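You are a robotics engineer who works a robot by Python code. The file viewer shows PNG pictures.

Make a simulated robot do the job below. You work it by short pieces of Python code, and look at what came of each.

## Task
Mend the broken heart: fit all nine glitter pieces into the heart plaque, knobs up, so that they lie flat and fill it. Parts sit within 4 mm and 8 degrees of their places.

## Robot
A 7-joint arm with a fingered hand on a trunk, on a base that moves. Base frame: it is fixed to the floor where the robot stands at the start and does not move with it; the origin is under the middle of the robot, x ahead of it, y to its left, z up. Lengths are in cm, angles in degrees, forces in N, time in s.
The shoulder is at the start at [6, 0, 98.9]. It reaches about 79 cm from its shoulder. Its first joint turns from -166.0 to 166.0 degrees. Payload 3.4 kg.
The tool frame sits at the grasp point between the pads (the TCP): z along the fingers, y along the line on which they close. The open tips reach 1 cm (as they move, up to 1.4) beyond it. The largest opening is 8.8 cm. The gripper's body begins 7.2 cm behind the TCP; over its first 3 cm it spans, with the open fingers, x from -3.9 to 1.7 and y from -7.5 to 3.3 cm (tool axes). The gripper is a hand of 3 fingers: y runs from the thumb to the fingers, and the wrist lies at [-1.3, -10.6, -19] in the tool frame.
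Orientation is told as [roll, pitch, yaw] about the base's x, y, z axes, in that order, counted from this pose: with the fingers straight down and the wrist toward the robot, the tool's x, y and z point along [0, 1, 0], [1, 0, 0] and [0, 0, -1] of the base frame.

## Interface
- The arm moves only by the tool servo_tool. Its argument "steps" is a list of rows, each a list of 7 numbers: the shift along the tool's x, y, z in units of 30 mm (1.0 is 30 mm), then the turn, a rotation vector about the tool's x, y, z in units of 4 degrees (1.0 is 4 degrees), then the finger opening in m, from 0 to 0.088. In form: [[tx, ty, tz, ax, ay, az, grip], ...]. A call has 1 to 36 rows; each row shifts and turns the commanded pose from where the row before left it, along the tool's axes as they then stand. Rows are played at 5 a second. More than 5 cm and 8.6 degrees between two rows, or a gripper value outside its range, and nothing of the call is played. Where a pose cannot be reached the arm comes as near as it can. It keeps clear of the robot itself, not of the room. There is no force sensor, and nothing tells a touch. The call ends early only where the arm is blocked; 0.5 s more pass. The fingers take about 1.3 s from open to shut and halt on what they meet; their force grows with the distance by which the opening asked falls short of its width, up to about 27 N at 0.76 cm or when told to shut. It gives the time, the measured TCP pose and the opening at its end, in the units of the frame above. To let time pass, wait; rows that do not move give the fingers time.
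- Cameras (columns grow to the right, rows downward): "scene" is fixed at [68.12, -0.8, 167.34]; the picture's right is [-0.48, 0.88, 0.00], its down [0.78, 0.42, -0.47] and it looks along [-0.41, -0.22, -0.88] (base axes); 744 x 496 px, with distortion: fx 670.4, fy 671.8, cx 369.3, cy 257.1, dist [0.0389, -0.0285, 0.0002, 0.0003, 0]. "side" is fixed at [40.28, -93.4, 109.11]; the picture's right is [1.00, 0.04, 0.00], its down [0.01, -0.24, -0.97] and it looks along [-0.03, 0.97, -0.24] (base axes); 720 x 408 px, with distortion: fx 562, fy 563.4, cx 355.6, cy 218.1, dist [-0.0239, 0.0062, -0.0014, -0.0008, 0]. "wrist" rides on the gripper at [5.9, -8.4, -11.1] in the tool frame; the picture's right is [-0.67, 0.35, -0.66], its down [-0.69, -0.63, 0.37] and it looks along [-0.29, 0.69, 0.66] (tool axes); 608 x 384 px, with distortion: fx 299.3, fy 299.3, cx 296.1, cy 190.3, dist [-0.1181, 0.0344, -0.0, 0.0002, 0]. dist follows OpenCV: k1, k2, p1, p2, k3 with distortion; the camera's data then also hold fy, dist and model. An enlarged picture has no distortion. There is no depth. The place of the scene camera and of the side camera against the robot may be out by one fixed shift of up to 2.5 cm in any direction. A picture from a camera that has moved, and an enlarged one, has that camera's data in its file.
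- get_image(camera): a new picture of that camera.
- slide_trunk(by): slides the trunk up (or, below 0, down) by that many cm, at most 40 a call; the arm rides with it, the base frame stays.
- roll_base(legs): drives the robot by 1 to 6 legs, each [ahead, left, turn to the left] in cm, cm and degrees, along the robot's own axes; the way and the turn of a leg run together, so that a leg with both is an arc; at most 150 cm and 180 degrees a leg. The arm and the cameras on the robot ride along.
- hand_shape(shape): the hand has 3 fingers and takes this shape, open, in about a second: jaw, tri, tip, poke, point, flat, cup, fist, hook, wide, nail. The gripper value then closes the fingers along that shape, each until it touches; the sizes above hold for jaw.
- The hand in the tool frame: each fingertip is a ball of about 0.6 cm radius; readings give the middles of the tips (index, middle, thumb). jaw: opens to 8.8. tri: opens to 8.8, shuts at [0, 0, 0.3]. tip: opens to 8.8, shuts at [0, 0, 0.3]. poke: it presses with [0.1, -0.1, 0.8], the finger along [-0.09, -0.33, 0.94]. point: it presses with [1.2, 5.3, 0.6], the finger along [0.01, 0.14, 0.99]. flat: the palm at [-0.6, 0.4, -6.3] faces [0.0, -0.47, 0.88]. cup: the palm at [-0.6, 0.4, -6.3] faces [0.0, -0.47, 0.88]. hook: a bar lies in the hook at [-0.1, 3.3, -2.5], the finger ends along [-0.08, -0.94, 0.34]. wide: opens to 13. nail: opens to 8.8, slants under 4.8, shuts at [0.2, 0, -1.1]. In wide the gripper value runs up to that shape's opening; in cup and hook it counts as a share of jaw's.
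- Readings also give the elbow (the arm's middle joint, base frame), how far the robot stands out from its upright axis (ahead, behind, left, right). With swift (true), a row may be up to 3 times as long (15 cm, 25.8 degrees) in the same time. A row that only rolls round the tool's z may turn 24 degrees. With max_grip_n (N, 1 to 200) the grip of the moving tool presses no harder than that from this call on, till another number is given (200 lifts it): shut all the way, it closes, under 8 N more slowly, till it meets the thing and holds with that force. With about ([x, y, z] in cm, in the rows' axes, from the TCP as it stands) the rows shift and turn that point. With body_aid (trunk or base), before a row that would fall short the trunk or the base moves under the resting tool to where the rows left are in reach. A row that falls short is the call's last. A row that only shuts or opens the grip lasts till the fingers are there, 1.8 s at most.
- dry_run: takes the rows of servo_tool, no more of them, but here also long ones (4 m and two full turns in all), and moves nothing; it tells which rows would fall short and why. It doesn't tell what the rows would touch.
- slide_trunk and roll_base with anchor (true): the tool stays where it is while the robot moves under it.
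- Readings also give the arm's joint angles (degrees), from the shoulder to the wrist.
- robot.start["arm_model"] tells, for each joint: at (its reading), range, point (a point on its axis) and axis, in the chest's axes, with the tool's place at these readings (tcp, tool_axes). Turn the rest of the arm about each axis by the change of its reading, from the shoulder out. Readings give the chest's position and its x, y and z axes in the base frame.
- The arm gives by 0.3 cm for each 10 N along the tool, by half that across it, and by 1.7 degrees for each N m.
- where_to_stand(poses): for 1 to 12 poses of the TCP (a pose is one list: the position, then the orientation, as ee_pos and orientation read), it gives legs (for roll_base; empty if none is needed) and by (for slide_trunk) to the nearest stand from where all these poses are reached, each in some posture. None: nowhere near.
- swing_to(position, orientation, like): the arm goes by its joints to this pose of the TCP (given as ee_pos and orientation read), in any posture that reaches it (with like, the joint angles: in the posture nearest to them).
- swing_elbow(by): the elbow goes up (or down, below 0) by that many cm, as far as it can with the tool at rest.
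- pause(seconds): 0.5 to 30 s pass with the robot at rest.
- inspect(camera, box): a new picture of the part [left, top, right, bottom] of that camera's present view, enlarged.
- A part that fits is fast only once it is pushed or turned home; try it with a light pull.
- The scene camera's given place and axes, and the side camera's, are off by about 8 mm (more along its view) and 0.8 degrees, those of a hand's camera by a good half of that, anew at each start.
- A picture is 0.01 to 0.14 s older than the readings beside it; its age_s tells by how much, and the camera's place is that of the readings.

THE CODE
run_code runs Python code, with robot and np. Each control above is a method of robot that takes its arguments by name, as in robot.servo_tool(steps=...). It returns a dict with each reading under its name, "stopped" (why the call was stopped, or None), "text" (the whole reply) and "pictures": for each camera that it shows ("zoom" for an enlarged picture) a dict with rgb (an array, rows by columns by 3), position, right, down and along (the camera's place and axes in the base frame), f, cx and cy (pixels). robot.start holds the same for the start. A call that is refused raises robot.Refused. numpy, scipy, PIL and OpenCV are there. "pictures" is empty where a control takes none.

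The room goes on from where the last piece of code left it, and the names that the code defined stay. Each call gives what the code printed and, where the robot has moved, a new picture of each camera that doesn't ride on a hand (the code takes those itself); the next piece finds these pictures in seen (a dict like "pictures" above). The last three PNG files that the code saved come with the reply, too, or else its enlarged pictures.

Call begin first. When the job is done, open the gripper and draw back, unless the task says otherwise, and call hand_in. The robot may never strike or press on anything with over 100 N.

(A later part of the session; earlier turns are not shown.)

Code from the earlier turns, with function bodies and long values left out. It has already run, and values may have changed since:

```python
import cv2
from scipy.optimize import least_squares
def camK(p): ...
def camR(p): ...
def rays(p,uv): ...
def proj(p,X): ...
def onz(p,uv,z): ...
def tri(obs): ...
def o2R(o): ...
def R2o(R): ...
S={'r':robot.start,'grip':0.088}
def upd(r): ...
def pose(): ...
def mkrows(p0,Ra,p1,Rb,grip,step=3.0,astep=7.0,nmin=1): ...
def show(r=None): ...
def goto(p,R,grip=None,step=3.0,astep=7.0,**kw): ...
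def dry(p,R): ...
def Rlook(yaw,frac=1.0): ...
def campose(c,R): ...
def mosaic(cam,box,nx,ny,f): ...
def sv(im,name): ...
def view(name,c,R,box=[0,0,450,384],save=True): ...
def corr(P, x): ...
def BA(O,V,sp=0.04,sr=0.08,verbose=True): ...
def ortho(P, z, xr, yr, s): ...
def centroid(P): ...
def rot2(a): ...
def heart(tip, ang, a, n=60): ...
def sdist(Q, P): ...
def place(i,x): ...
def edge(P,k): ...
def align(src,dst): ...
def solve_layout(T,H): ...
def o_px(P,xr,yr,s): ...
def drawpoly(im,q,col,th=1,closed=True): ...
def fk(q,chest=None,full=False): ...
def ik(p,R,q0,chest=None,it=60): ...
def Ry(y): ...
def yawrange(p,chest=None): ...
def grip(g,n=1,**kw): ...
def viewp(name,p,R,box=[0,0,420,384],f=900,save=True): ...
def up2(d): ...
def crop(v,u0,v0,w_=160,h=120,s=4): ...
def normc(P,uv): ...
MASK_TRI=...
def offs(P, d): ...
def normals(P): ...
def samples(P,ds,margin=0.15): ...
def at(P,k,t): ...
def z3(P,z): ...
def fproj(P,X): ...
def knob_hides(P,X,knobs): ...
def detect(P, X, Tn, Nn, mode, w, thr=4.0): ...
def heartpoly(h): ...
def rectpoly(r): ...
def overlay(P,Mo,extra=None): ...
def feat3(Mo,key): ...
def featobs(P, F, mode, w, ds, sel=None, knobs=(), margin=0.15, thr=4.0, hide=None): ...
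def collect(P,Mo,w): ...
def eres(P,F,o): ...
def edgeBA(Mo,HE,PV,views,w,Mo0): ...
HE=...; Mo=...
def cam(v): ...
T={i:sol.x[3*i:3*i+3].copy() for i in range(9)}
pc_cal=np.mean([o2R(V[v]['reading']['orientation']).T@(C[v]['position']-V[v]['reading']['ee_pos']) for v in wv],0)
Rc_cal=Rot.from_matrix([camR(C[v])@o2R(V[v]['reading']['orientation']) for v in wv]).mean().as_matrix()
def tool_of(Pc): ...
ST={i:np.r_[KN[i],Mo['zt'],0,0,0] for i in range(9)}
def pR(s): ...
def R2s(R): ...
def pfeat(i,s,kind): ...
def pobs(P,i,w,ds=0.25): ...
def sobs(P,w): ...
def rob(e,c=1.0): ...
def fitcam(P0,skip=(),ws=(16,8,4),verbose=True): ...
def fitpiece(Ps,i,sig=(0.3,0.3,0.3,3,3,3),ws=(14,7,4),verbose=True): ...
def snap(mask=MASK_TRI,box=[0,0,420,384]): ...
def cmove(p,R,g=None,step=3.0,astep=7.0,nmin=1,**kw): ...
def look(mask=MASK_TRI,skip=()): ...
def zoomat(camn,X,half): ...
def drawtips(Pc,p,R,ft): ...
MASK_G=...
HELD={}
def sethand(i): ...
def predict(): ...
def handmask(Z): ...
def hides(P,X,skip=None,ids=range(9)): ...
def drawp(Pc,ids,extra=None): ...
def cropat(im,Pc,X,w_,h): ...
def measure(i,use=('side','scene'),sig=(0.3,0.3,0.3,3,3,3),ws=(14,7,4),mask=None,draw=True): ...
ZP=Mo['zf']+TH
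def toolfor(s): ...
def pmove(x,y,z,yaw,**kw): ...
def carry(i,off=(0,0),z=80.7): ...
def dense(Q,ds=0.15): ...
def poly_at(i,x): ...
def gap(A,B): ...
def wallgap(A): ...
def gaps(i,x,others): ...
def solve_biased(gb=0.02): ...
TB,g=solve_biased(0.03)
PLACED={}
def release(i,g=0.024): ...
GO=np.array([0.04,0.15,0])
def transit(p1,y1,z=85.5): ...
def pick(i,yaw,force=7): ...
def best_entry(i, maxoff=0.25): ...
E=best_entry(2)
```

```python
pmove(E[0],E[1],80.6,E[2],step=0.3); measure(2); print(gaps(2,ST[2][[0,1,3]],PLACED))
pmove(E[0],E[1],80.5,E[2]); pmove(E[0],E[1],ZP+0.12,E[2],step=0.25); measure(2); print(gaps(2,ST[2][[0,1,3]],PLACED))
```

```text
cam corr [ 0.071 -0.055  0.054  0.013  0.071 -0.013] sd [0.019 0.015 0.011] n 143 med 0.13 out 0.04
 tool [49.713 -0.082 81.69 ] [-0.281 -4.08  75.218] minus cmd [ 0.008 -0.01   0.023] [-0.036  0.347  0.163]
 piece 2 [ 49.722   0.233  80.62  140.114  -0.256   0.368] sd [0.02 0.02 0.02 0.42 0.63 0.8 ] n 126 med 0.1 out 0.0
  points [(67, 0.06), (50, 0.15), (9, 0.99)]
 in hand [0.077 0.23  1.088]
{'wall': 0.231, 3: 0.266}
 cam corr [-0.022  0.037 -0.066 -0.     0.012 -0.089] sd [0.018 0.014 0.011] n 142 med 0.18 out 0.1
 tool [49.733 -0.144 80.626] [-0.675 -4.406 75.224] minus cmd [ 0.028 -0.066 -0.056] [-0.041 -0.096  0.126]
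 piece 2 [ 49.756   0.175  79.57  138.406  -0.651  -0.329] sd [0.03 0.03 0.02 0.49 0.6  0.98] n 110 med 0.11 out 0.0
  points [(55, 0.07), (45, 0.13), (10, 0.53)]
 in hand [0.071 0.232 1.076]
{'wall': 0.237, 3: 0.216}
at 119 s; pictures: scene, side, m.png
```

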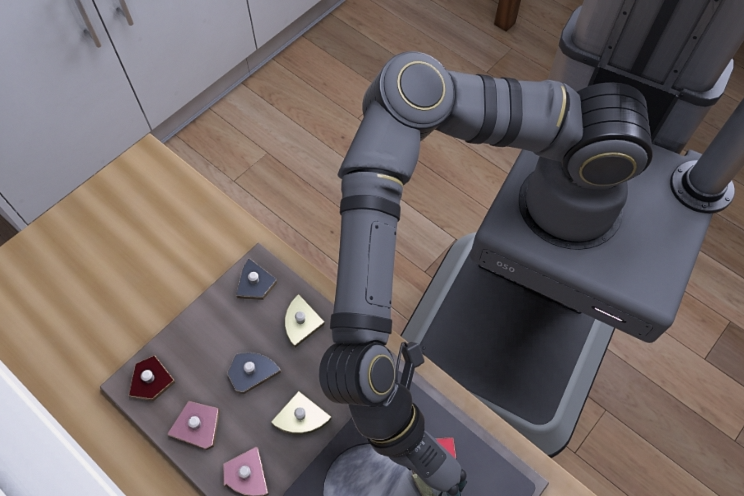

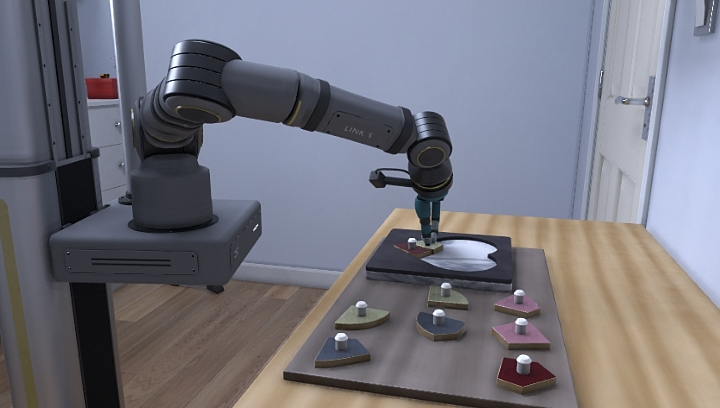

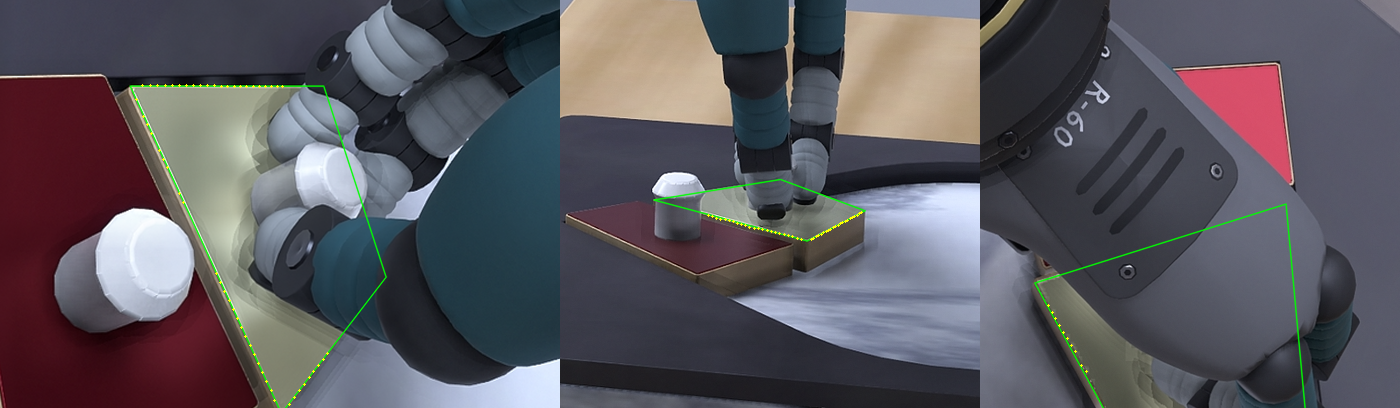

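```python
def seat(i,x=None,tol=0.06,atol=0.9,maxit=3):
    x=TB[i] if x is None else x
    for it in range(maxit):
        pmove(x[0],x[1],ZP+0.05,x[2],nmin=2); pmove(x[0],x[1],ZP-0.03,x[2],nmin=2)
        measure(i); e=ST[i][[0,1,3]]-x; e[2]=(e[2]+180)%360-180; print('ERR',e,'dz',round(ST[i][2]-ZP,3),gaps(i,ST[i][[0,1,3]],PLACED))
        if np.hypot(*e[:2])<tol and abs(e[2])<atol and abs(ST[i][2]-ZP)<0.08: return True
    return False
if seat(2,TB[2]+[-0.03,-0.02,0]): release(2)
```

```text
cam corr [ 0.002 -0.031  0.074  0.019  0.    -0.061] sd [0.018 0.014 0.011] n 140 med 0.15 out 0.1
 tool [49.448  0.011 80.573] [-0.232 -4.852 76.363] minus cmd [0.    0.035 0.057] [-0.107 -0.018 -0.385]
 piece 2 [ 49.451   0.318  79.534 139.696   0.121   0.153] sd [0.03 0.04 0.03 0.51 0.68 0.98] n 106 med 0.15 out 0.0
  points [(53, 0.15), (46, 0.13), (7, 0.55)]
 in hand [0.074 0.21  1.06 ]
ERR [-0.005  0.011 -0.269] dz 0.04 {'wall': 0.008, 3: 0.163}
2.4 [[0.83, 1.84, 0.28], [-0.79, 1.84, 0.31], [-0.04, -1.8, 0.14]]
 cam corr [ 0.08  -0.009  0.076 -0.022  0.021 -0.1  ] sd [0.026 0.02  0.014] n 141 med 0.23 out 0.0
 tool [49.428  0.009 84.501] [-0.273 -4.8   76.327] minus cmd [-0.021 -0.002 -0.072] [-0.06  -0.028 -0.04 ]
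 piece 2 [ 49.446   0.311  79.493 139.227   0.581  -0.511] sd [0.01 0.02 0.02 0.28 0.38 0.55] n 154 med 0.28 out 0.05
  points [(87, 0.44), (46, 0.21), (21, 0.82)]
moved [-0.005 -0.008 -0.041 -0.469  0.46  -0.665] err to nominal [-0.077  0.015 -0.871] {'wall': -0.008, 3: 0.137}
at 126 s; pictures: scene, side, m.png
```

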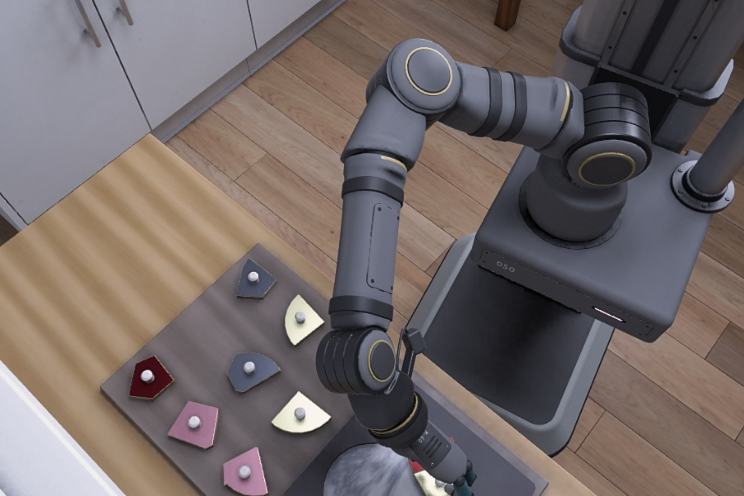

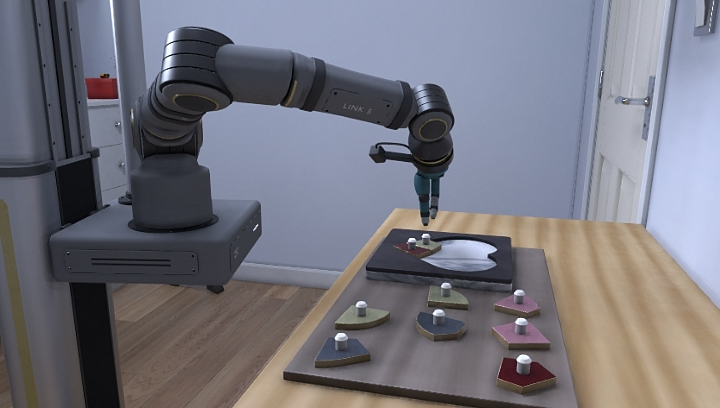

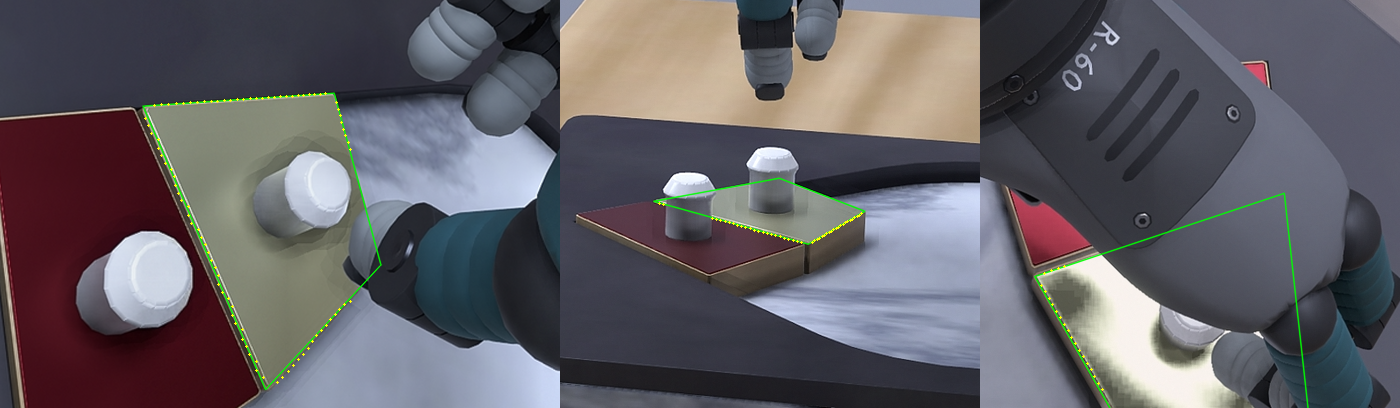

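```python
def rest(i):
    ST[i][2]=ZP; ST[i][4:]=0
rest(3);rest(2)
pick(0,-118)
```

```text
t 135.2 [37.31, -35.64, 81.19] [-0.2, 0.2, -117.7] open 2.48 J [-104.1, -49.2, -126.9, 95.8, -80.3, 76.3, 124.1] elb [13.86, -19.89, 114.47] stop None
 cam corr [-0.028  0.033 -0.029 -0.021 -0.04   0.006] sd [0.032 0.032 0.021] n 52 med 0.23 out 0.04
 tool [ 37.195 -35.681  81.172] [  -0.164    0.404 -117.628] minus cmd [ 0.306 -0.13  -0.13 ] [ 0.434 -0.043  0.373]
 piece 0 [ 36.853 -35.701  78.102   0.036   0.      0.001] sd [0.01 0.01 0.   0.2  0.02 0.02] n 78 med 0.26 out 0.0
 shift [-0.002  0.001 -0.   ]
 cam corr [ 0.095  0.079 -0.026 -0.066  0.062 -0.019] sd [0.029 0.03  0.02 ] n 34 med 0.13 out 0.0
 tool [ 36.857 -35.645  79.349] [   0.164   -0.003 -118.102] minus cmd [-0.033 -0.094  0.047] [-0.08  -0.144 -0.102]
0.49 [[0.85, 0.47, 0.28], [-0.76, 0.56, 0.37], [-0.05, -1.19, 0.19]]
 in hand [0.038 0.15  1.2  ]
0.53 [[0.73, 0.62, 0.36], [-0.75, 0.69, 0.23], [-0.06, -1.09, 0.24]]
 cam corr [ 0.041 -0.01   0.052  0.018  0.044 -0.006] sd [0.058 0.057 0.049] n 2 med 0.28 out 0.0
 tool [ 37.017 -35.584  81.165] [  -0.041   -0.397 -118.009] minus cmd [ 0.128 -0.033 -0.137] [-0.331  0.223 -0.009]
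 piece 0 [ 37.049 -35.415  80.222  -0.198   0.667   2.069] sd [0.01 0.01 0.01 0.22 0.32 0.27] n 115 med 0.53 out 0.09
  points [(63, 0.5), (52, 0.53), (0, 0.0)]
 in hand [-0.05  -0.171  0.942]
at 143 s; pictures: scene, side, m.png
```

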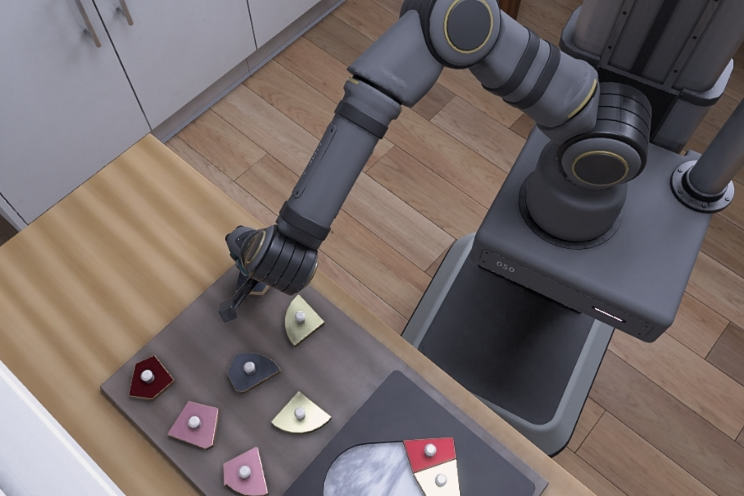

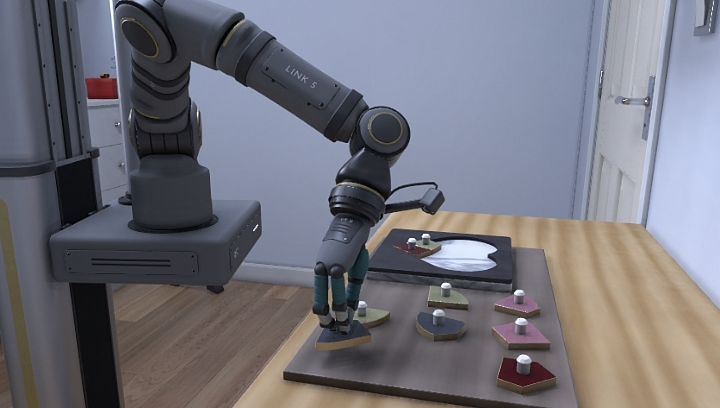

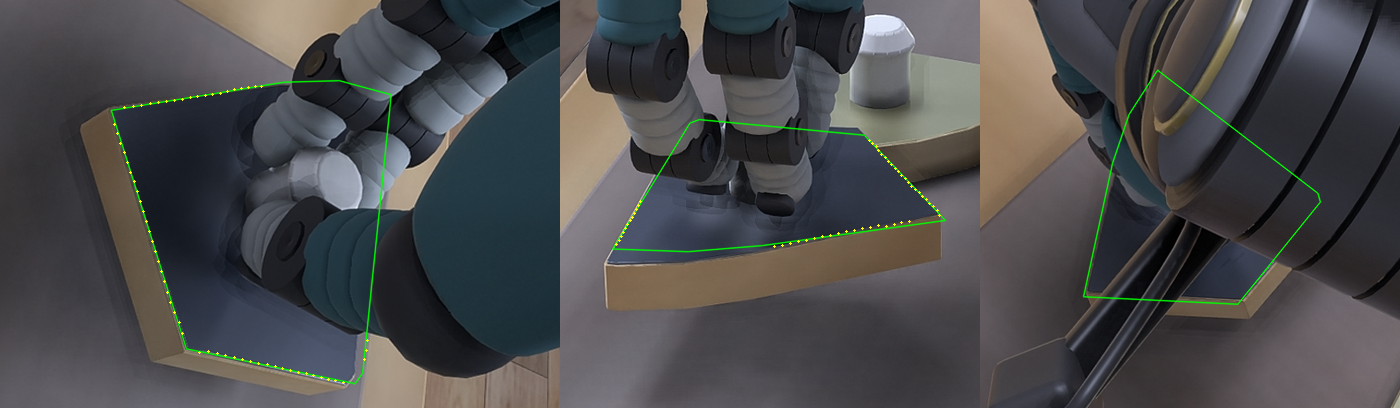

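```python
def fitpiece2(P,Zs,i,sc=0.1,sig=(0.3,0.3,0.3,4,5,5),ws=(25,14,7,4),start=None):
    s0=ST[i].copy(); sig=np.array(sig,float); c=np.zeros(3)
    if start is not None: ST[i]=np.array(start,float)
    def sh(c): Q=dict(P); Q['position']=P['position']+c; return Q
    for w in ws:
        OW=pobs(sh(c),i,w,0.15); OZ=[(Z,o) for Z in Zs for o in pobs(Z,i,w,0.15)]
        def res(x):
            s=x[:6]; Q=sh(x[6:])
            return np.concatenate([rob(eres(Q,pfeat(i,s,o['key'][0]),o),max(0.8,w/4)) for o in OW]+[rob(eres(Z,pfeat(i,s,o['key'][0]),o),max(0.8,w/4)) for Z,o in OZ]+[(s-s0)/sig,x[6:]/sc])
        sol=least_squares(res,np.r_[ST[i],c]); ST[i]=sol.x[:6]; c=sol.x[6:]
    Q=sh(c); Q['PO']={i:OW}
    for Z in Zs: Z['PO']={i:[o for Y,o in OZ if Y is Z]}
    e=np.concatenate([eres(Y,pfeat(i,ST[i],o['key'][0]),o) for Y in [Q]+Zs for o in Y['PO'][i]])
    print(ST[i],c,'n',len(e),'med',np.median(abs(e)).round(2),'inl',(abs(e)<1).sum())
    return Q
s1=ST[0].copy()
Q=fitpiece2(S['P'],S['Zs'][:1],0,start=s1+[0,0,-0.1,0,4,-2])
sv(np.hstack([cropat(drawp(Q,[0]),Q,ST[0][:3],560,408)]+[cropat(drawp(Z,[0]),Z,ST[0][:3],420,408) for Z in S['Zs']]),'m.png')
```

```text
[ 36.924 -35.395  80.178  -0.209   2.507  -1.397] [-0.133  0.041  0.133] n 136 med 0.39 inl 112
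at 143 s; pictures: m.png
```

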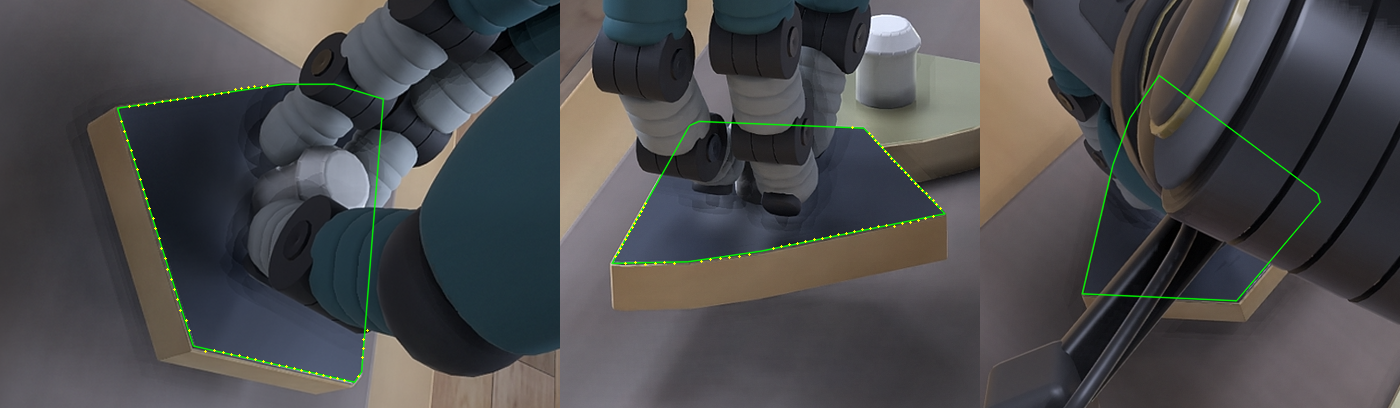

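```python
S['cmd']=tool_of(Q); sethand(0); S['sync']=S['cmd']
def fitcam(P0,skip=(),ws=(16,8,4),verbose=True):
    Pb=corr(P0,HE); x=np.zeros(6); pc,Rc=S['cmd']
    far=np.linalg.norm(pc-S['sync'][0])>5.5; sp=0.2 if far else 0.07
    for w in ws:
        P=corr(Pb,x); OB=sobs(P,w)
        for i in range(9):
            if i in skip: continue
            for o in pobs(P,i,w): o['F']=pfeat(i,ST[i],o['key'][0]); o['wt']*=0.7; OB.append(o)
        def res(x):
            P=corr(Pb,x); return np.concatenate([rob(eres(P,o['F'],o),max(0.8,w/5)) for o in OB]+[x[:3]/0.08,x[3:]/0.1,(tool_of(P)[0]-pc)/sp])
        sol=least_squares(res,x); x=sol.x
    P=corr(Pb,x); e=np.concatenate([eres(P,o['F'],o) for o in OB]+[[0]]); P['OB']=OB
    P['sd']=np.sqrt(np.diag(np.linalg.inv(sol.jac.T@sol.jac)))[:3]
    if verbose: print(' cam corr',x,'sd',P['sd'].max().round(3),'n',len(e),'med',np.median(np.abs(e)).round(2),'out',(np.abs(e)>2).mean().round(2))
    return P
def look(mask=MASK_TRI,skip=()):
    upd(robot.pause(seconds=0.5)); P=fitcam(snap(mask),skip); p,R=tool_of(P)
    print(' tool',p,R2o(R).round(1),'minus cmd',p-S['cmd'][0]); S['cmd']=S['sync']=(p,R); return P
def measure(i,use=('side','scene'),sig=(0.3,0.3,0.3,3,3,3),ws=(14,7,4),mask=None,draw=True):
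    predict(); P=look(MASK_G if mask is None else mask,skip=(i,)); predict()
    Zs=[handmask(zoomat(c,ST[i][:3],34 if c=='side' else 42)) for c in use]
    P=fitpiece2(P,Zs,i,sc=max(0.005,P['sd'].max()*0.7),sig=sig,ws=ws); S['cmd']=S['sync']=tool_of(P)
    print('  points',[(sum(len(o['k']) for o in Q['PO'][i]),np.round(np.median(np.abs(np.concatenate([eres(Q,pfeat(i,ST[i],o['key'][0]),o) for o in Q['PO'][i]]+[[0]]))),2).item()) for Q in [P]+Zs])
    if HELD: sethand(i)
    S['P'],S['Zs']=P,Zs
    f=(lambda Q: drawp(Q,[i])) if draw else (lambda Q: Q['rgb'])
    sv(np.hstack([cropat(f(P),P,ST[i][:3],560,408)]+[cropat(f(Z),Z,ST[i][:3],420,408) for Z in Zs]),'m.png')
E=best_entry(0)
carry(0,E[:2]-T[0][:2])
measure(0,ws=(25,14,7,4))
```

```text
in hand [-0.033 -0.157  1.118]
entry [  53.649    2.825 -170.288] [ 0.1   -0.173  0.   ] {'wall': 0.187, 2: 0.185}
t 153.3 [53.69, 2.93, 81.99] [0.1, -3.5, 72.5] open 0.51 J [-123.6, -72.1, -104.7, 86.9, -34.3, 52.7, -62.8] elb [22.29, -18.94, 106.03] stop None
[[0.73, 0.62, 0.36], [-0.74, 0.56, 0.28], [-0.04, -1.11, 0.23]]
 cam corr [-0.049  0.     0.121 -0.057  0.005 -0.083] sd 0.019 n 174 med 0.29 out 0.01
 tool [53.615  3.065 81.911] [ 0.  -3.6 72.5] minus cmd [-0.029  0.141  0.085]
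[  53.717    2.941   80.752 -170.225   -0.4      0.952] [-0.001 -0.002 -0.009] n 159 med 0.53 inl 120
  points [(65, 0.56), (94, 0.42), (0, 0.0)]
 in hand [-0.135 -0.157  1.143]
at 154 s; pictures: scene, side, m.png
```

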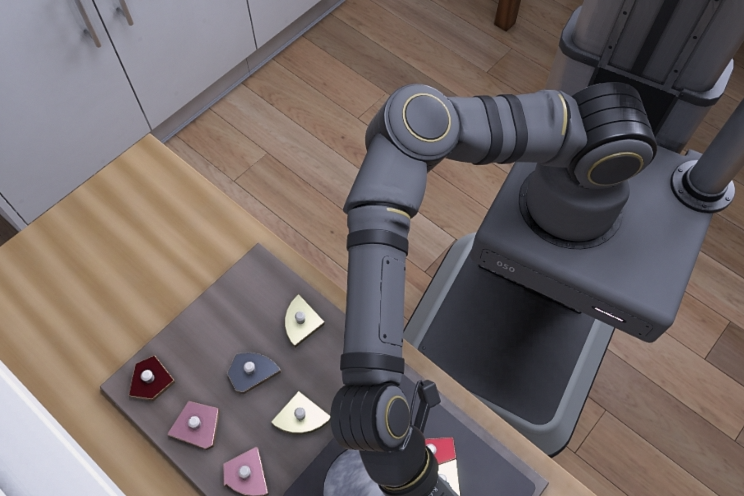

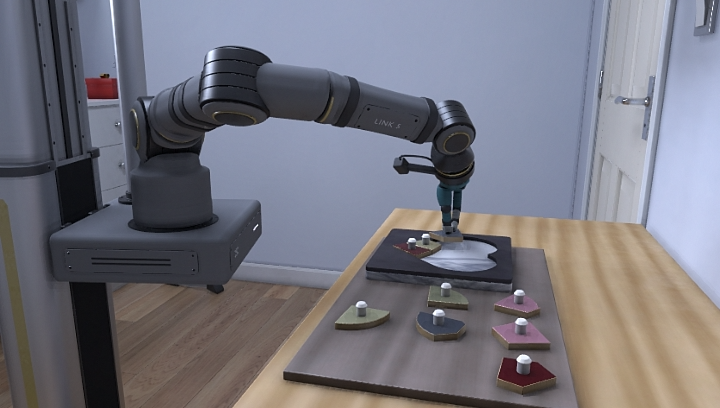

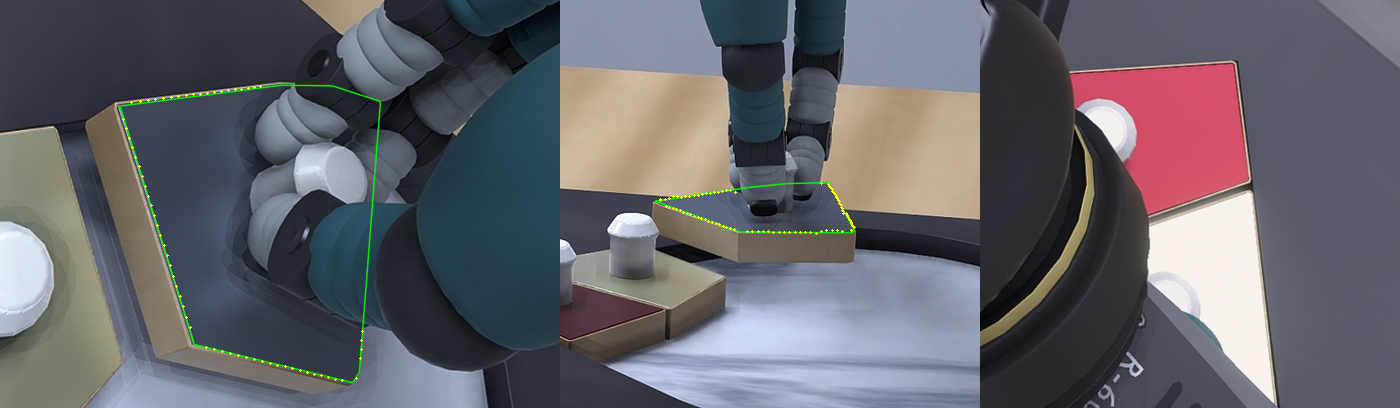

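```python
def statres(Z,skip,w=4):
    OB=sobs(Z,w)
    for j in range(9):
        if j in skip: continue
        for o in pobs(Z,j,w): o['F']=pfeat(j,ST[j],o['key'][0]); OB.append(o)
    for o in OB:
        e=eres(Z,o['F'],o)/o['wt']
        print(o['key'],len(e),'med',np.median(e).round(2),'mad',np.median(abs(e-np.median(e))).round(2))
    return OB
Z=S['Zs'][0]; OB=statres(Z,(0,))
im=drawp(Z,[0,2,3]); drawpoly(im,fproj(Z,feat3(Mo,('hr',))),(255,0,255)); drawpoly(im,fproj(Z,feat3(Mo,('hf',))),(255,0,0)); drawpoly(im,fproj(Z,pfeat(0,ST[0],'bot')),(0,255,255))
sv(cv2.resize(im[100:400,60:660],None,fx=2,fy=2,interpolation=cv2.INTER_CUBIC),'c.png')
P=S['P']; im=P['rgb'].copy()
for o in P['PO'][0]:
    e=eres(P,pfeat(0,ST[0],'in'),o); print([(k,np.median(e[o['k']==k]).round(2).item(),(o['k']==k).sum().item()) for k in np.unique(o['k']).tolist()])
    for u,v in o['uv']: cv2.circle(im,(int(round(u)),int(round(v))),1,(255,0,0),-1)
for o in Z['PO'][0]:
    e=eres(Z,pfeat(0,ST[0],'in'),o); print([(k,np.median(e[o['k']==k]).round(2).item(),(o['k']==k).sum().item()) for k in np.unique(o['k']).tolist()])
sv(cv2.resize(cropat(im,P,ST[0][:3],400,380),None,fx=2.2,fy=2.2,interpolation=cv2.INTER_CUBIC),'c2.png')
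```

```text
('hr',) 20 med -0.16 mad 0.06
('hf',) 34 med 0.21 mad 0.08
('rr',) 31 med -0.16 mad 0.1
('out', 2) 27 med -1.39 mad 0.21
('in', 3) 58 med -0.86 mad 0.58
[(0, 0.32, 22), (1, -1.51, 19), (4, 0.02, 4), (5, -1.03, 1), (6, -0.52, 19)]
[(0, -0.59, 21), (1, 0.18, 19), (3, 0.72, 1), (4, -0.08, 33), (5, 2.09, 1), (6, 0.11, 19)]
at 154 s; pictures: c.png, c2.png
```

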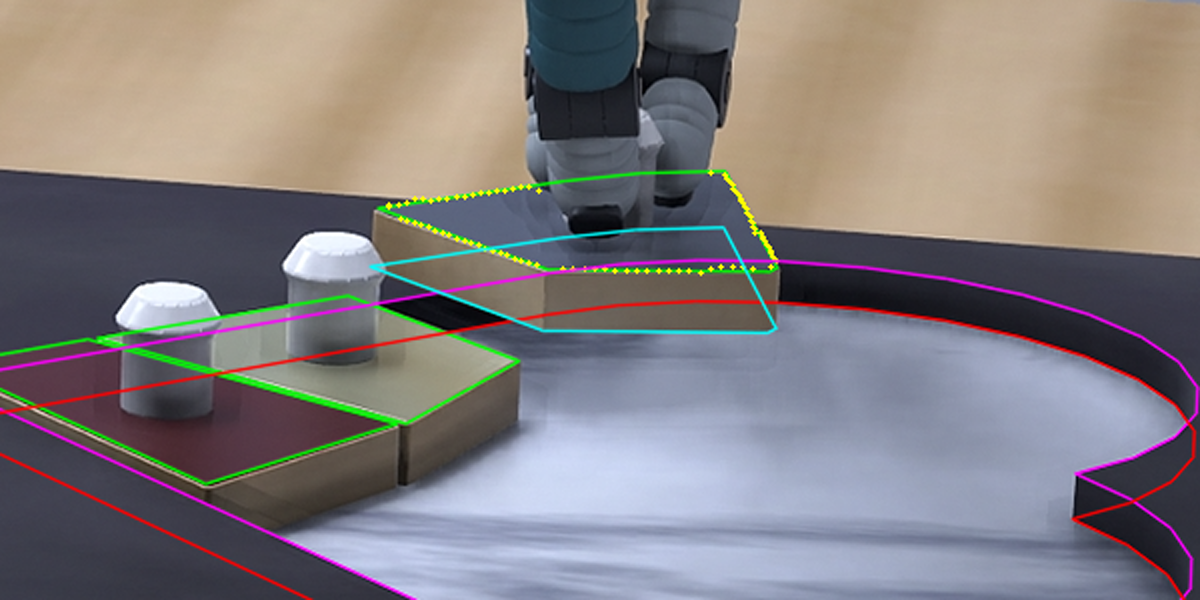

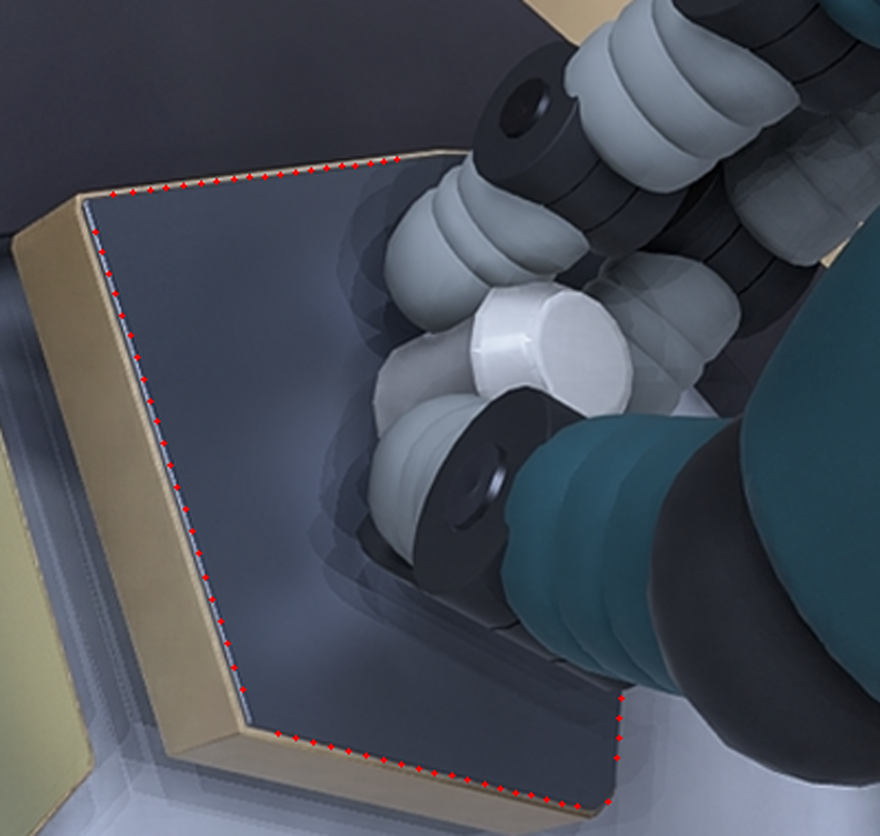

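```python
def enter(i,E):
    pmove(E[0],E[1],80.55,E[2],step=0.3); measure(i); e=ST[i][[0,1,3]]-E; e[2]=(e[2]+180)%360-180; g=gaps(i,ST[i][[0,1,3]],PLACED); print('HOVER',e,g)
    if min(g.values())<0.08 or np.abs(ST[i][4:]).max()>2.5:
        pmove(E[0],E[1],80.55,E[2],step=0.3); measure(i); g=gaps(i,ST[i][[0,1,3]],PLACED); print('HOVER2',g)
        if min(g.values())<0.06: return False
    pmove(E[0],E[1],80.48,E[2]); pmove(E[0],E[1],ZP+0.14,E[2],step=0.2); measure(i); g=gaps(i,ST[i][[0,1,3]],PLACED); print('IN dz',ST[i][2]-ZP,g)
    return ST[i][2]-ZP<0.28 and np.abs(ST[i][4:]).max()<3
if enter(0,E):
    if seat(0,TB[0]+[-0.03,-0.01,0.2]): release(0)
```

```text
cam corr [ 0.031 -0.016  0.089 -0.058  0.01  -0.055] sd 0.018 n 175 med 0.27 out 0.02
 tool [53.503  2.904 81.772] [-0.7 -4.3 72.6] minus cmd [-0.024 -0.035  0.073]
[  53.551    2.797   80.644 -167.434    1.375    3.428] [-0.001 -0.003 -0.009] n 159 med 0.65 inl 113
  points [(65, 1.0), (94, 0.5), (0, 0.0)]
 in hand [-0.064 -0.168  1.111]
HOVER [-0.098 -0.028  2.854] {'wall': 0.108, 2: -0.02}
 cam corr [ 0.013  0.029 -0.015 -0.064  0.068 -0.063] sd 0.02 n 172 med 0.32 out 0.03
 tool [53.491  2.922 81.691] [-4.5 -4.1 69.9] minus cmd [-0.048 -0.04   0.03 ]
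[  53.59     2.779   80.588 -170.375    0.129   -0.159] [-0.001 -0.003 -0.012] n 158 med 0.71 inl 128
  points [(65, 0.74), (93, 0.66), (0, 0.0)]
 in hand [-0.056 -0.175  1.09 ]
HOVER2 {'wall': 0.237, 2: 0.114}
 cam corr [ 0.042 -0.025  0.031 -0.053  0.061 -0.05 ] sd 0.019 n 171 med 0.38 out 0.01
 tool [53.563  3.044 80.77 ] [-4.5 -4.1 69.9] minus cmd [0.011 0.077 0.046]
[  53.712    2.893   79.639 -173.265    0.283   -2.564] [ 0.004 -0.001 -0.002] n 153 med 0.45 inl 114
  points [(61, 0.53), (92, 0.42), (0, 0.0)]
 in hand [-0.1   -0.172  1.131]
IN dz 0.1459911280726942 {'wall': 0.079, 2: 0.244}
 cam corr [ 0.048 -0.024  0.067 -0.053  0.045 -0.061] sd 0.017 n 175 med 0.3 out 0.02
 tool [53.434  3.101 80.623] [-2.3 -2.7 73. ] minus cmd [ 0.018 -0.038  0.026]
[  53.526    2.942   79.508 -171.624    0.837   -0.098] [ 0.002 -0.002 -0.005] n 154 med 0.48 inl 131
  points [(64, 0.69), (90, 0.35), (0, 0.0)]
 in hand [-0.088 -0.175  1.108]
ERR [ 0.007 -0.047 -1.536] dz 0.014 {'wall': 0.013, 2: 0.159}
 cam corr [-0.015  0.007 -0.031 -0.04   0.004 -0.024] sd 0.016 n 175 med 0.32 out 0.01
 tool [53.508  3.14  80.609] [-2.3 -1.8 74.5] minus cmd [ 0.082 -0.02   0.037]
[  53.592    3.001   79.514 -170.331    0.684   -0.172] [ 0.    -0.002 -0.005] n 154 med 0.51 inl 134
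  points [(64, 0.73), (90, 0.39), (0, 0.0)]
 in hand [-0.074 -0.144  1.09 ]
ERR [ 0.073  0.013 -0.243] dz 0.02 {'wall': 0.013, 2: 0.239}
 cam corr [ 0.115 -0.089  0.001 -0.04   0.045 -0.052] sd 0.017 n 177 med 0.32 out 0.02
 tool [53.396  3.141 80.576] [-2.4 -1.1 75. ] minus cmd [-0.042  0.003  0.023]
[  53.508    2.989   79.507 -170.394    0.778   -0.088] [ 0.001 -0.002 -0.005] n 152 med 0.45 inl 134
  points [(63, 0.71), (89, 0.3), (0, 0.0)]
 in hand [-0.103 -0.137  1.067]
ERR [-0.011  0.001 -0.306] dz 0.014 {'wall': 0.02, 2: 0.166}
2.66 [[0.78, 1.77, 0.32], [-0.86, 1.84, 0.3], [0.02, -2.01, 0.27]]
 cam corr [ 0.056 -0.07  -0.022 -0.065  0.053 -0.065] sd 0.023 n 182 med 0.32 out 0.0
 tool [53.435  3.261 84.555] [-2.3 -1.1 75. ] minus cmd [ 0.038  0.122 -0.016]
[  53.509    2.977   79.504 -170.345    0.465    0.103] [ 0.005 -0.002 -0.003] n 191 med 0.53 inl 159
  points [(94, 0.73), (97, 0.36), (0, 0.0)]
moved [ 0.001 -0.012 -0.003  0.049 -0.313  0.191] err to nominal [-0.048  0.025 -0.684] {'wall': 0.034, 2: 0.158}
at 169 s; pictures: scene, side, m.png
```

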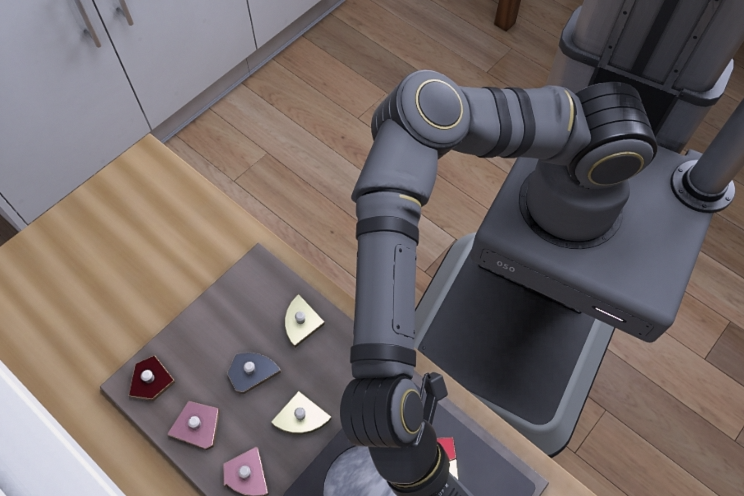

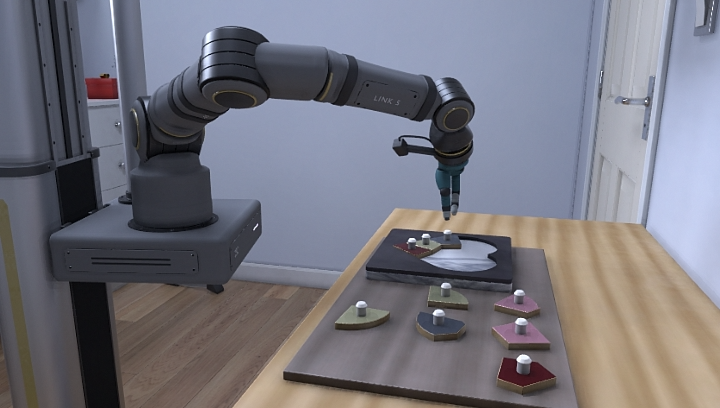

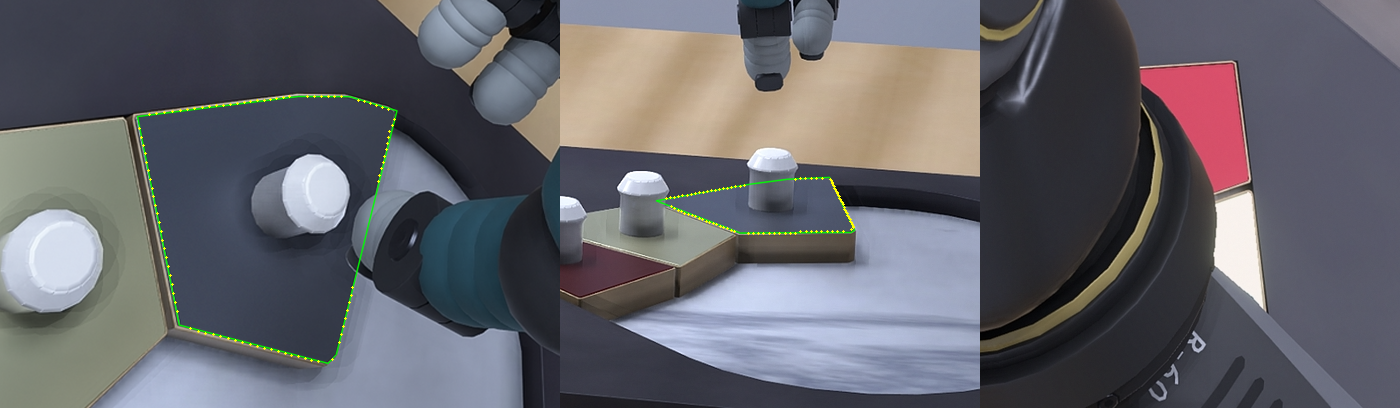

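```python
rest(0)
pick(1,-65,force=7)
def quick(i):
    # in-hand pose from one wrist tile only (relative changes)
    Z=robot.inspect(camera='wrist',box=[170,140,390,290])['pictures']['zoom']; p,R=S['cmd']
    Z=dict(Z); Z['position']=p+R@pc_cal; Z['right'],Z['down'],Z['along']=Rc_cal@R.T; Z['mask']=MASK_G
    predict(); s=ST[i].copy(); fitpiece([Z],i,sig=(0.05,0.05,0.03,4,4,4),ws=(20,10,4),verbose=False); d=ST[i]-s; ST[i]=s; return d,Z
def wobble(i,n=5):
    for k in range(n):
        p,R=S['cmd']; cmove(p+[0,0,0.5*(-1)**k],R,step=0.25); r=upd(robot.pause(seconds=0.5))
        print(quick(i)[0].round(2),r['opening'],r['fingertips'])
wobble(1,6)
```

```text
t 175.9 [38.88, -26.34, 81.21] [0.2, 0.0, -65.3] open 2.59 J [-106.8, -22.3, -136.4, 126.2, -88.4, 31.8, 106.6] elb [11.6, -11.06, 121.95] stop None
 cam corr [ 0.049  0.051 -0.107  0.052 -0.006 -0.053] sd 0.023 n 237 med 0.22 out 0.0
 tool [ 38.785 -26.368  81.229] [  0.2  -0.1 -65.3] minus cmd [-0.017  0.05  -0.073]
 piece 1 [ 38.933 -26.517  78.103   0.773  -0.001  -0.   ] sd [0.01 0.01 0.   0.35 0.02 0.02] n 79 med 0.45 out 0.0
 shift [0.032 0.02  0.001]
 cam corr [ 0.13  -0.087 -0.123  0.028 -0.03   0.029] sd 0.022 n 197 med 0.18 out 0.0
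 tool [ 38.836 -26.47   79.273] [ -0.3  -0.1 -64.7] minus cmd [ 0.035 -0.053 -0.028]
0.59 [[0.81, 1.06, 0.2], [-0.71, 0.75, 0.25], [-0.03, -1.04, 0.21]]
 in hand [0.074 0.081 1.17 ]
0.59 [[0.81, 1.06, 0.2], [-0.71, 0.75, 0.25], [-0.03, -1.04, 0.21]]
 cam corr [-0.051  0.048 -0.059  0.008 -0.014 -0.   ] sd 0.027 n 194 med 0.17 out 0.0
 tool [ 38.794 -26.505  81.29 ] [ -0.4  -0.1 -64.8] minus cmd [-0.042 -0.035  0.017]
[ 38.899 -26.496  80.138  -0.37    0.931   1.1  ] [ 0.015 -0.009 -0.007] n 193 med 0.28 inl 179
  points [(65, 0.51), (74, 0.08), (54, 0.51)]
 in hand [0.096 0.021 1.144]
[ 0.03  0.01 -0.    0.34  0.08  0.2 ] 0.59 [[0.81, 1.06, 0.2], [-0.71, 0.75, 0.25], [-0.03, -1.04, 0.21]]
[ 0.03  0.01 -0.    0.39 -0.02  0.15] 0.59 [[0.81, 1.06, 0.2], [-0.71, 0.75, 0.25], [-0.03, -1.04, 0.21]]
[ 0.02  0.01 -0.    0.35  0.06  0.24] 0.59 [[0.81, 1.06, 0.2], [-0.71, 0.75, 0.25], [-0.03, -1.04, 0.21]]
[ 0.02  0.01 -0.    0.3  -0.09  0.2 ] 0.59 [[0.81, 1.06, 0.2], [-0.71, 0.75, 0.25], [-0.03, -1.04, 0.21]]
[ 0.03  0.01 -0.    0.41  0.11  0.25] 0.59 [[0.81, 1.06, 0.2], [-0.71, 0.75, 0.25], [-0.03, -1.04, 0.21]]
[ 0.03  0.01 -0.    0.44 -0.    0.21] 0.59 [[0.81, 1.06, 0.2], [-0.71, 0.75, 0.25], [-0.03, -1.04, 0.21]]
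at 190 s; pictures: scene, side, m.png
```

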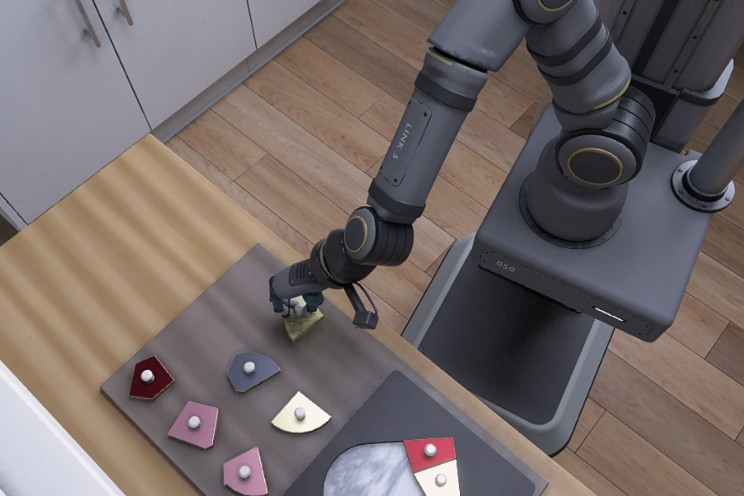

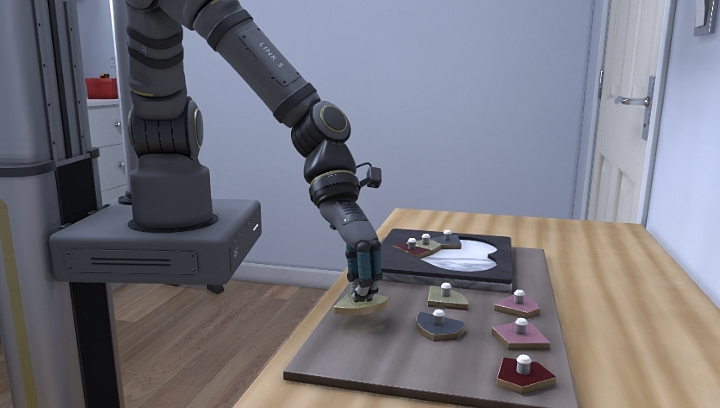

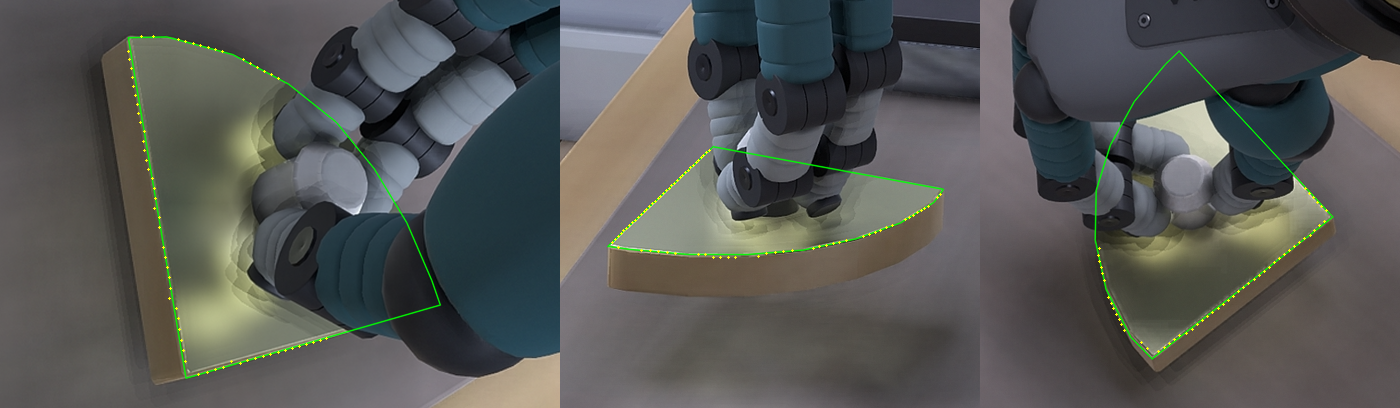

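```python
E=best_entry(1)
carry(1,E[:2]-T[1][:2])
measure(1,use=('side',),ws=(25,14,7,4))
```

```text
entry [ 58.312   3.042 111.206] [-0.075 -0.13   0.   ] {'wall': 0.098, 0: 0.115}
t 198.6 [58.46, 2.91, 82.18] [0.5, -1.8, 46.7] open 0.6 J [-126.2, -71.5, -104.0, 87.2, -53.0, 41.7, -26.9] elb [23.31, -17.77, 106.37] stop None
[[0.8, 0.99, 0.3], [-0.84, 0.74, 0.34], [-0.04, -0.89, 0.28]]
 cam corr [ 0.093  0.063 -0.035 -0.069  0.081  0.039] sd 0.022 n 146 med 0.19 out 0.01
 tool [58.267  2.904 82.094] [ 0.3 -1.9 46.7] minus cmd [-0.086 -0.033  0.25 ]
[ 58.347   3.104  80.936 114.349   0.467   0.6  ] [-0.005 -0.    -0.003] n 133 med 0.13 inl 128
  points [(64, 0.11), (69, 0.12)]
 in hand [0.068 0.166 1.162]
at 199 s; pictures: scene, side, m.png
```

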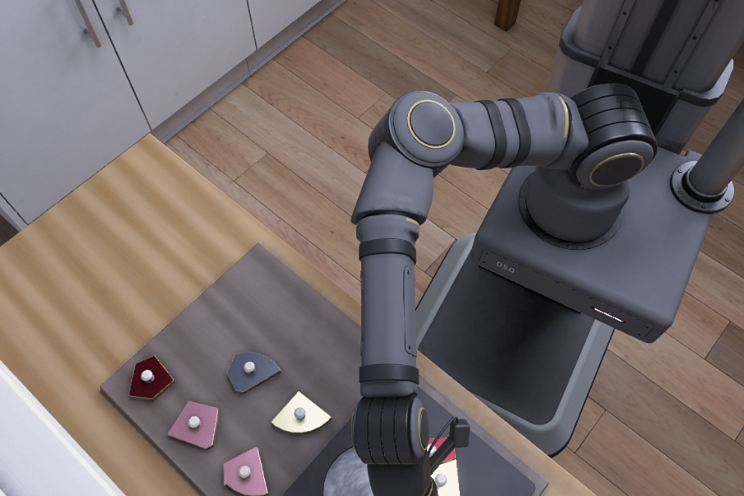

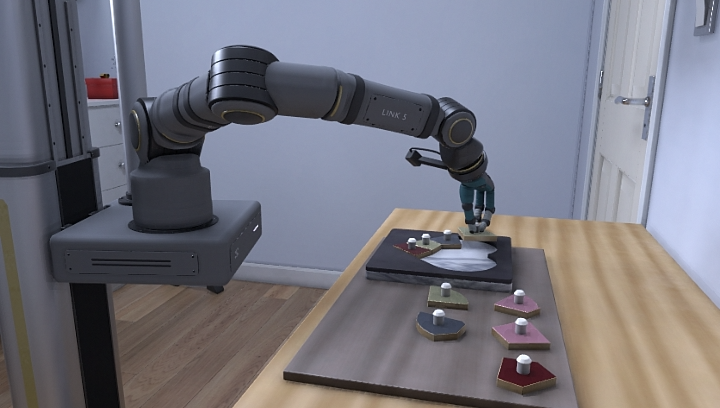

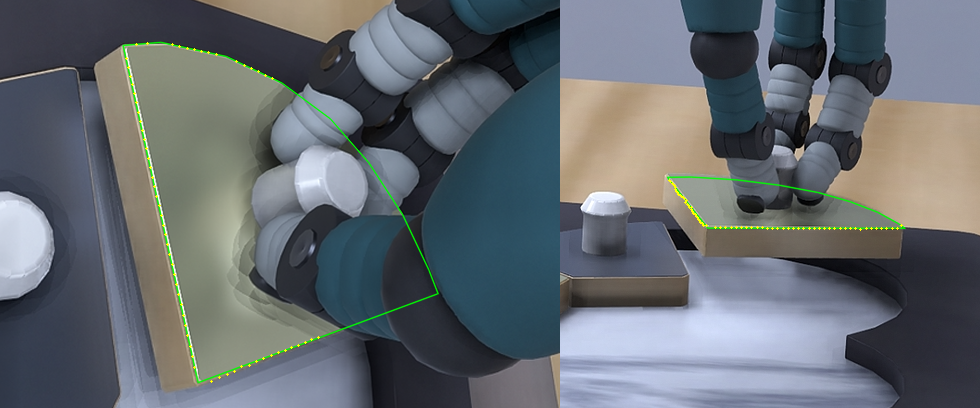

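```python
_measure=measure
def measure(i,use=None,**kw):
    if use is None: use=('side','scene') if ST[i][0]<53.9 or ST[i][1]<-6 else ('side',)
    return _measure(i,use=use,**kw)
def err(i,x): e=ST[i][[0,1,3]]-x; e[2]=(e[2]+180)%360-180; return e
def hover(i,E,ming=0.06,n=4):
    for it in range(n):
        pmove(E[0],E[1],80.55,E[2],step=0.3); measure(i); e=err(i,E); g=gaps(i,ST[i][[0,1,3]],PLACED); print('HOVER',e,'tilt',ST[i][4:],g)
        if np.hypot(*e[:2])<0.07 and abs(e[2])<0.8 and np.abs(ST[i][4:]).max()<1.5: return True
    return False
def down(i,E):
    for z in (ZP+0.5,ZP+0.14):
        pmove(E[0],E[1],z,E[2],step=0.15); measure(i); g=gaps(i,ST[i][[0,1,3]],PLACED); print('DOWN dz',round(ST[i][2]-z,3),err(i,E),'tilt',ST[i][4:],g)
        if ST[i][2]-z>0.12 or np.abs(ST[i][4:]).max()>3: return False
    return True
ok=hover(1,E) and down(1,E); print(ok)
```

```text
cam corr [-0.134  0.19  -0.007 -0.076  0.036 -0.104] sd 0.021 n 147 med 0.33 out 0.0
 tool [58.301  2.892 81.716] [-0.2 -1.7 43.6] minus cmd [0.097 0.036 0.01 ]
[ 58.388   3.081  80.561 111.454   0.034   0.341] [-0.007  0.    -0.003] n 133 med 0.18 inl 128
  points [(64, 0.18), (69, 0.16)]
 in hand [0.075 0.164 1.157]
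HOVER [0.076 0.039 0.248] tilt [0.034 0.341] {'wall': 0.012, 0: 0.177}
 cam corr [-0.043  0.058  0.007 -0.069  0.068 -0.057] sd 0.021 n 150 med 0.24 out 0.01
 tool [58.178  2.81  81.665] [-0.8 -2.1 43.6] minus cmd [-0.032 -0.044 -0.037]
[ 58.276   2.996  80.51  111.58   -0.143  -0.294] [-0.008  0.    -0.004] n 139 med 0.18 inl 135
  points [(64, 0.18), (75, 0.22)]
 in hand [0.078 0.163 1.156]
HOVER [-0.037 -0.046  0.374] tilt [-0.143 -0.294] {'wall': 0.121, 0: 0.059}
 cam corr [-0.027 -0.039  0.041 -0.039  0.06   0.045] sd 0.02 n 149 med 0.28 out 0.01
 tool [58.197  2.865 81.132] [-0.4 -2.1 43.1] minus cmd [-0.015  0.011 -0.011]
[ 58.279   3.079  79.991 109.209  -0.564   0.915] [-0.008  0.    -0.003] n 138 med 0.25 inl 129
  points [(64, 0.31), (74, 0.18)]
 in hand [0.102 0.17  1.145]
DOWN dz -0.003 [-0.034  0.037 -1.997] tilt [-0.564  0.915] {'wall': 0.049, 0: 0.145}
 cam corr [-0.067  0.109 -0.118 -0.062  0.035 -0.052] sd 0.019 n 147 med 0.36 out 0.0
 tool [58.3    2.742 80.679] [-0.7 -3.1 44.8] minus cmd [ 0.088 -0.071 -0.088]
[ 58.384   2.938  79.571 110.994   0.427   0.181] [-0.002  0.    -0.001] n 131 med 0.17 inl 123
  points [(64, 0.25), (67, 0.11)]
 in hand [0.092 0.139 1.116]
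DOWN dz -0.062 [ 0.071 -0.104 -0.212] tilt [0.427 0.181] {'wall': 0.035, 0: 0.198}
True
at 205 s; pictures: scene, side, m.png
```

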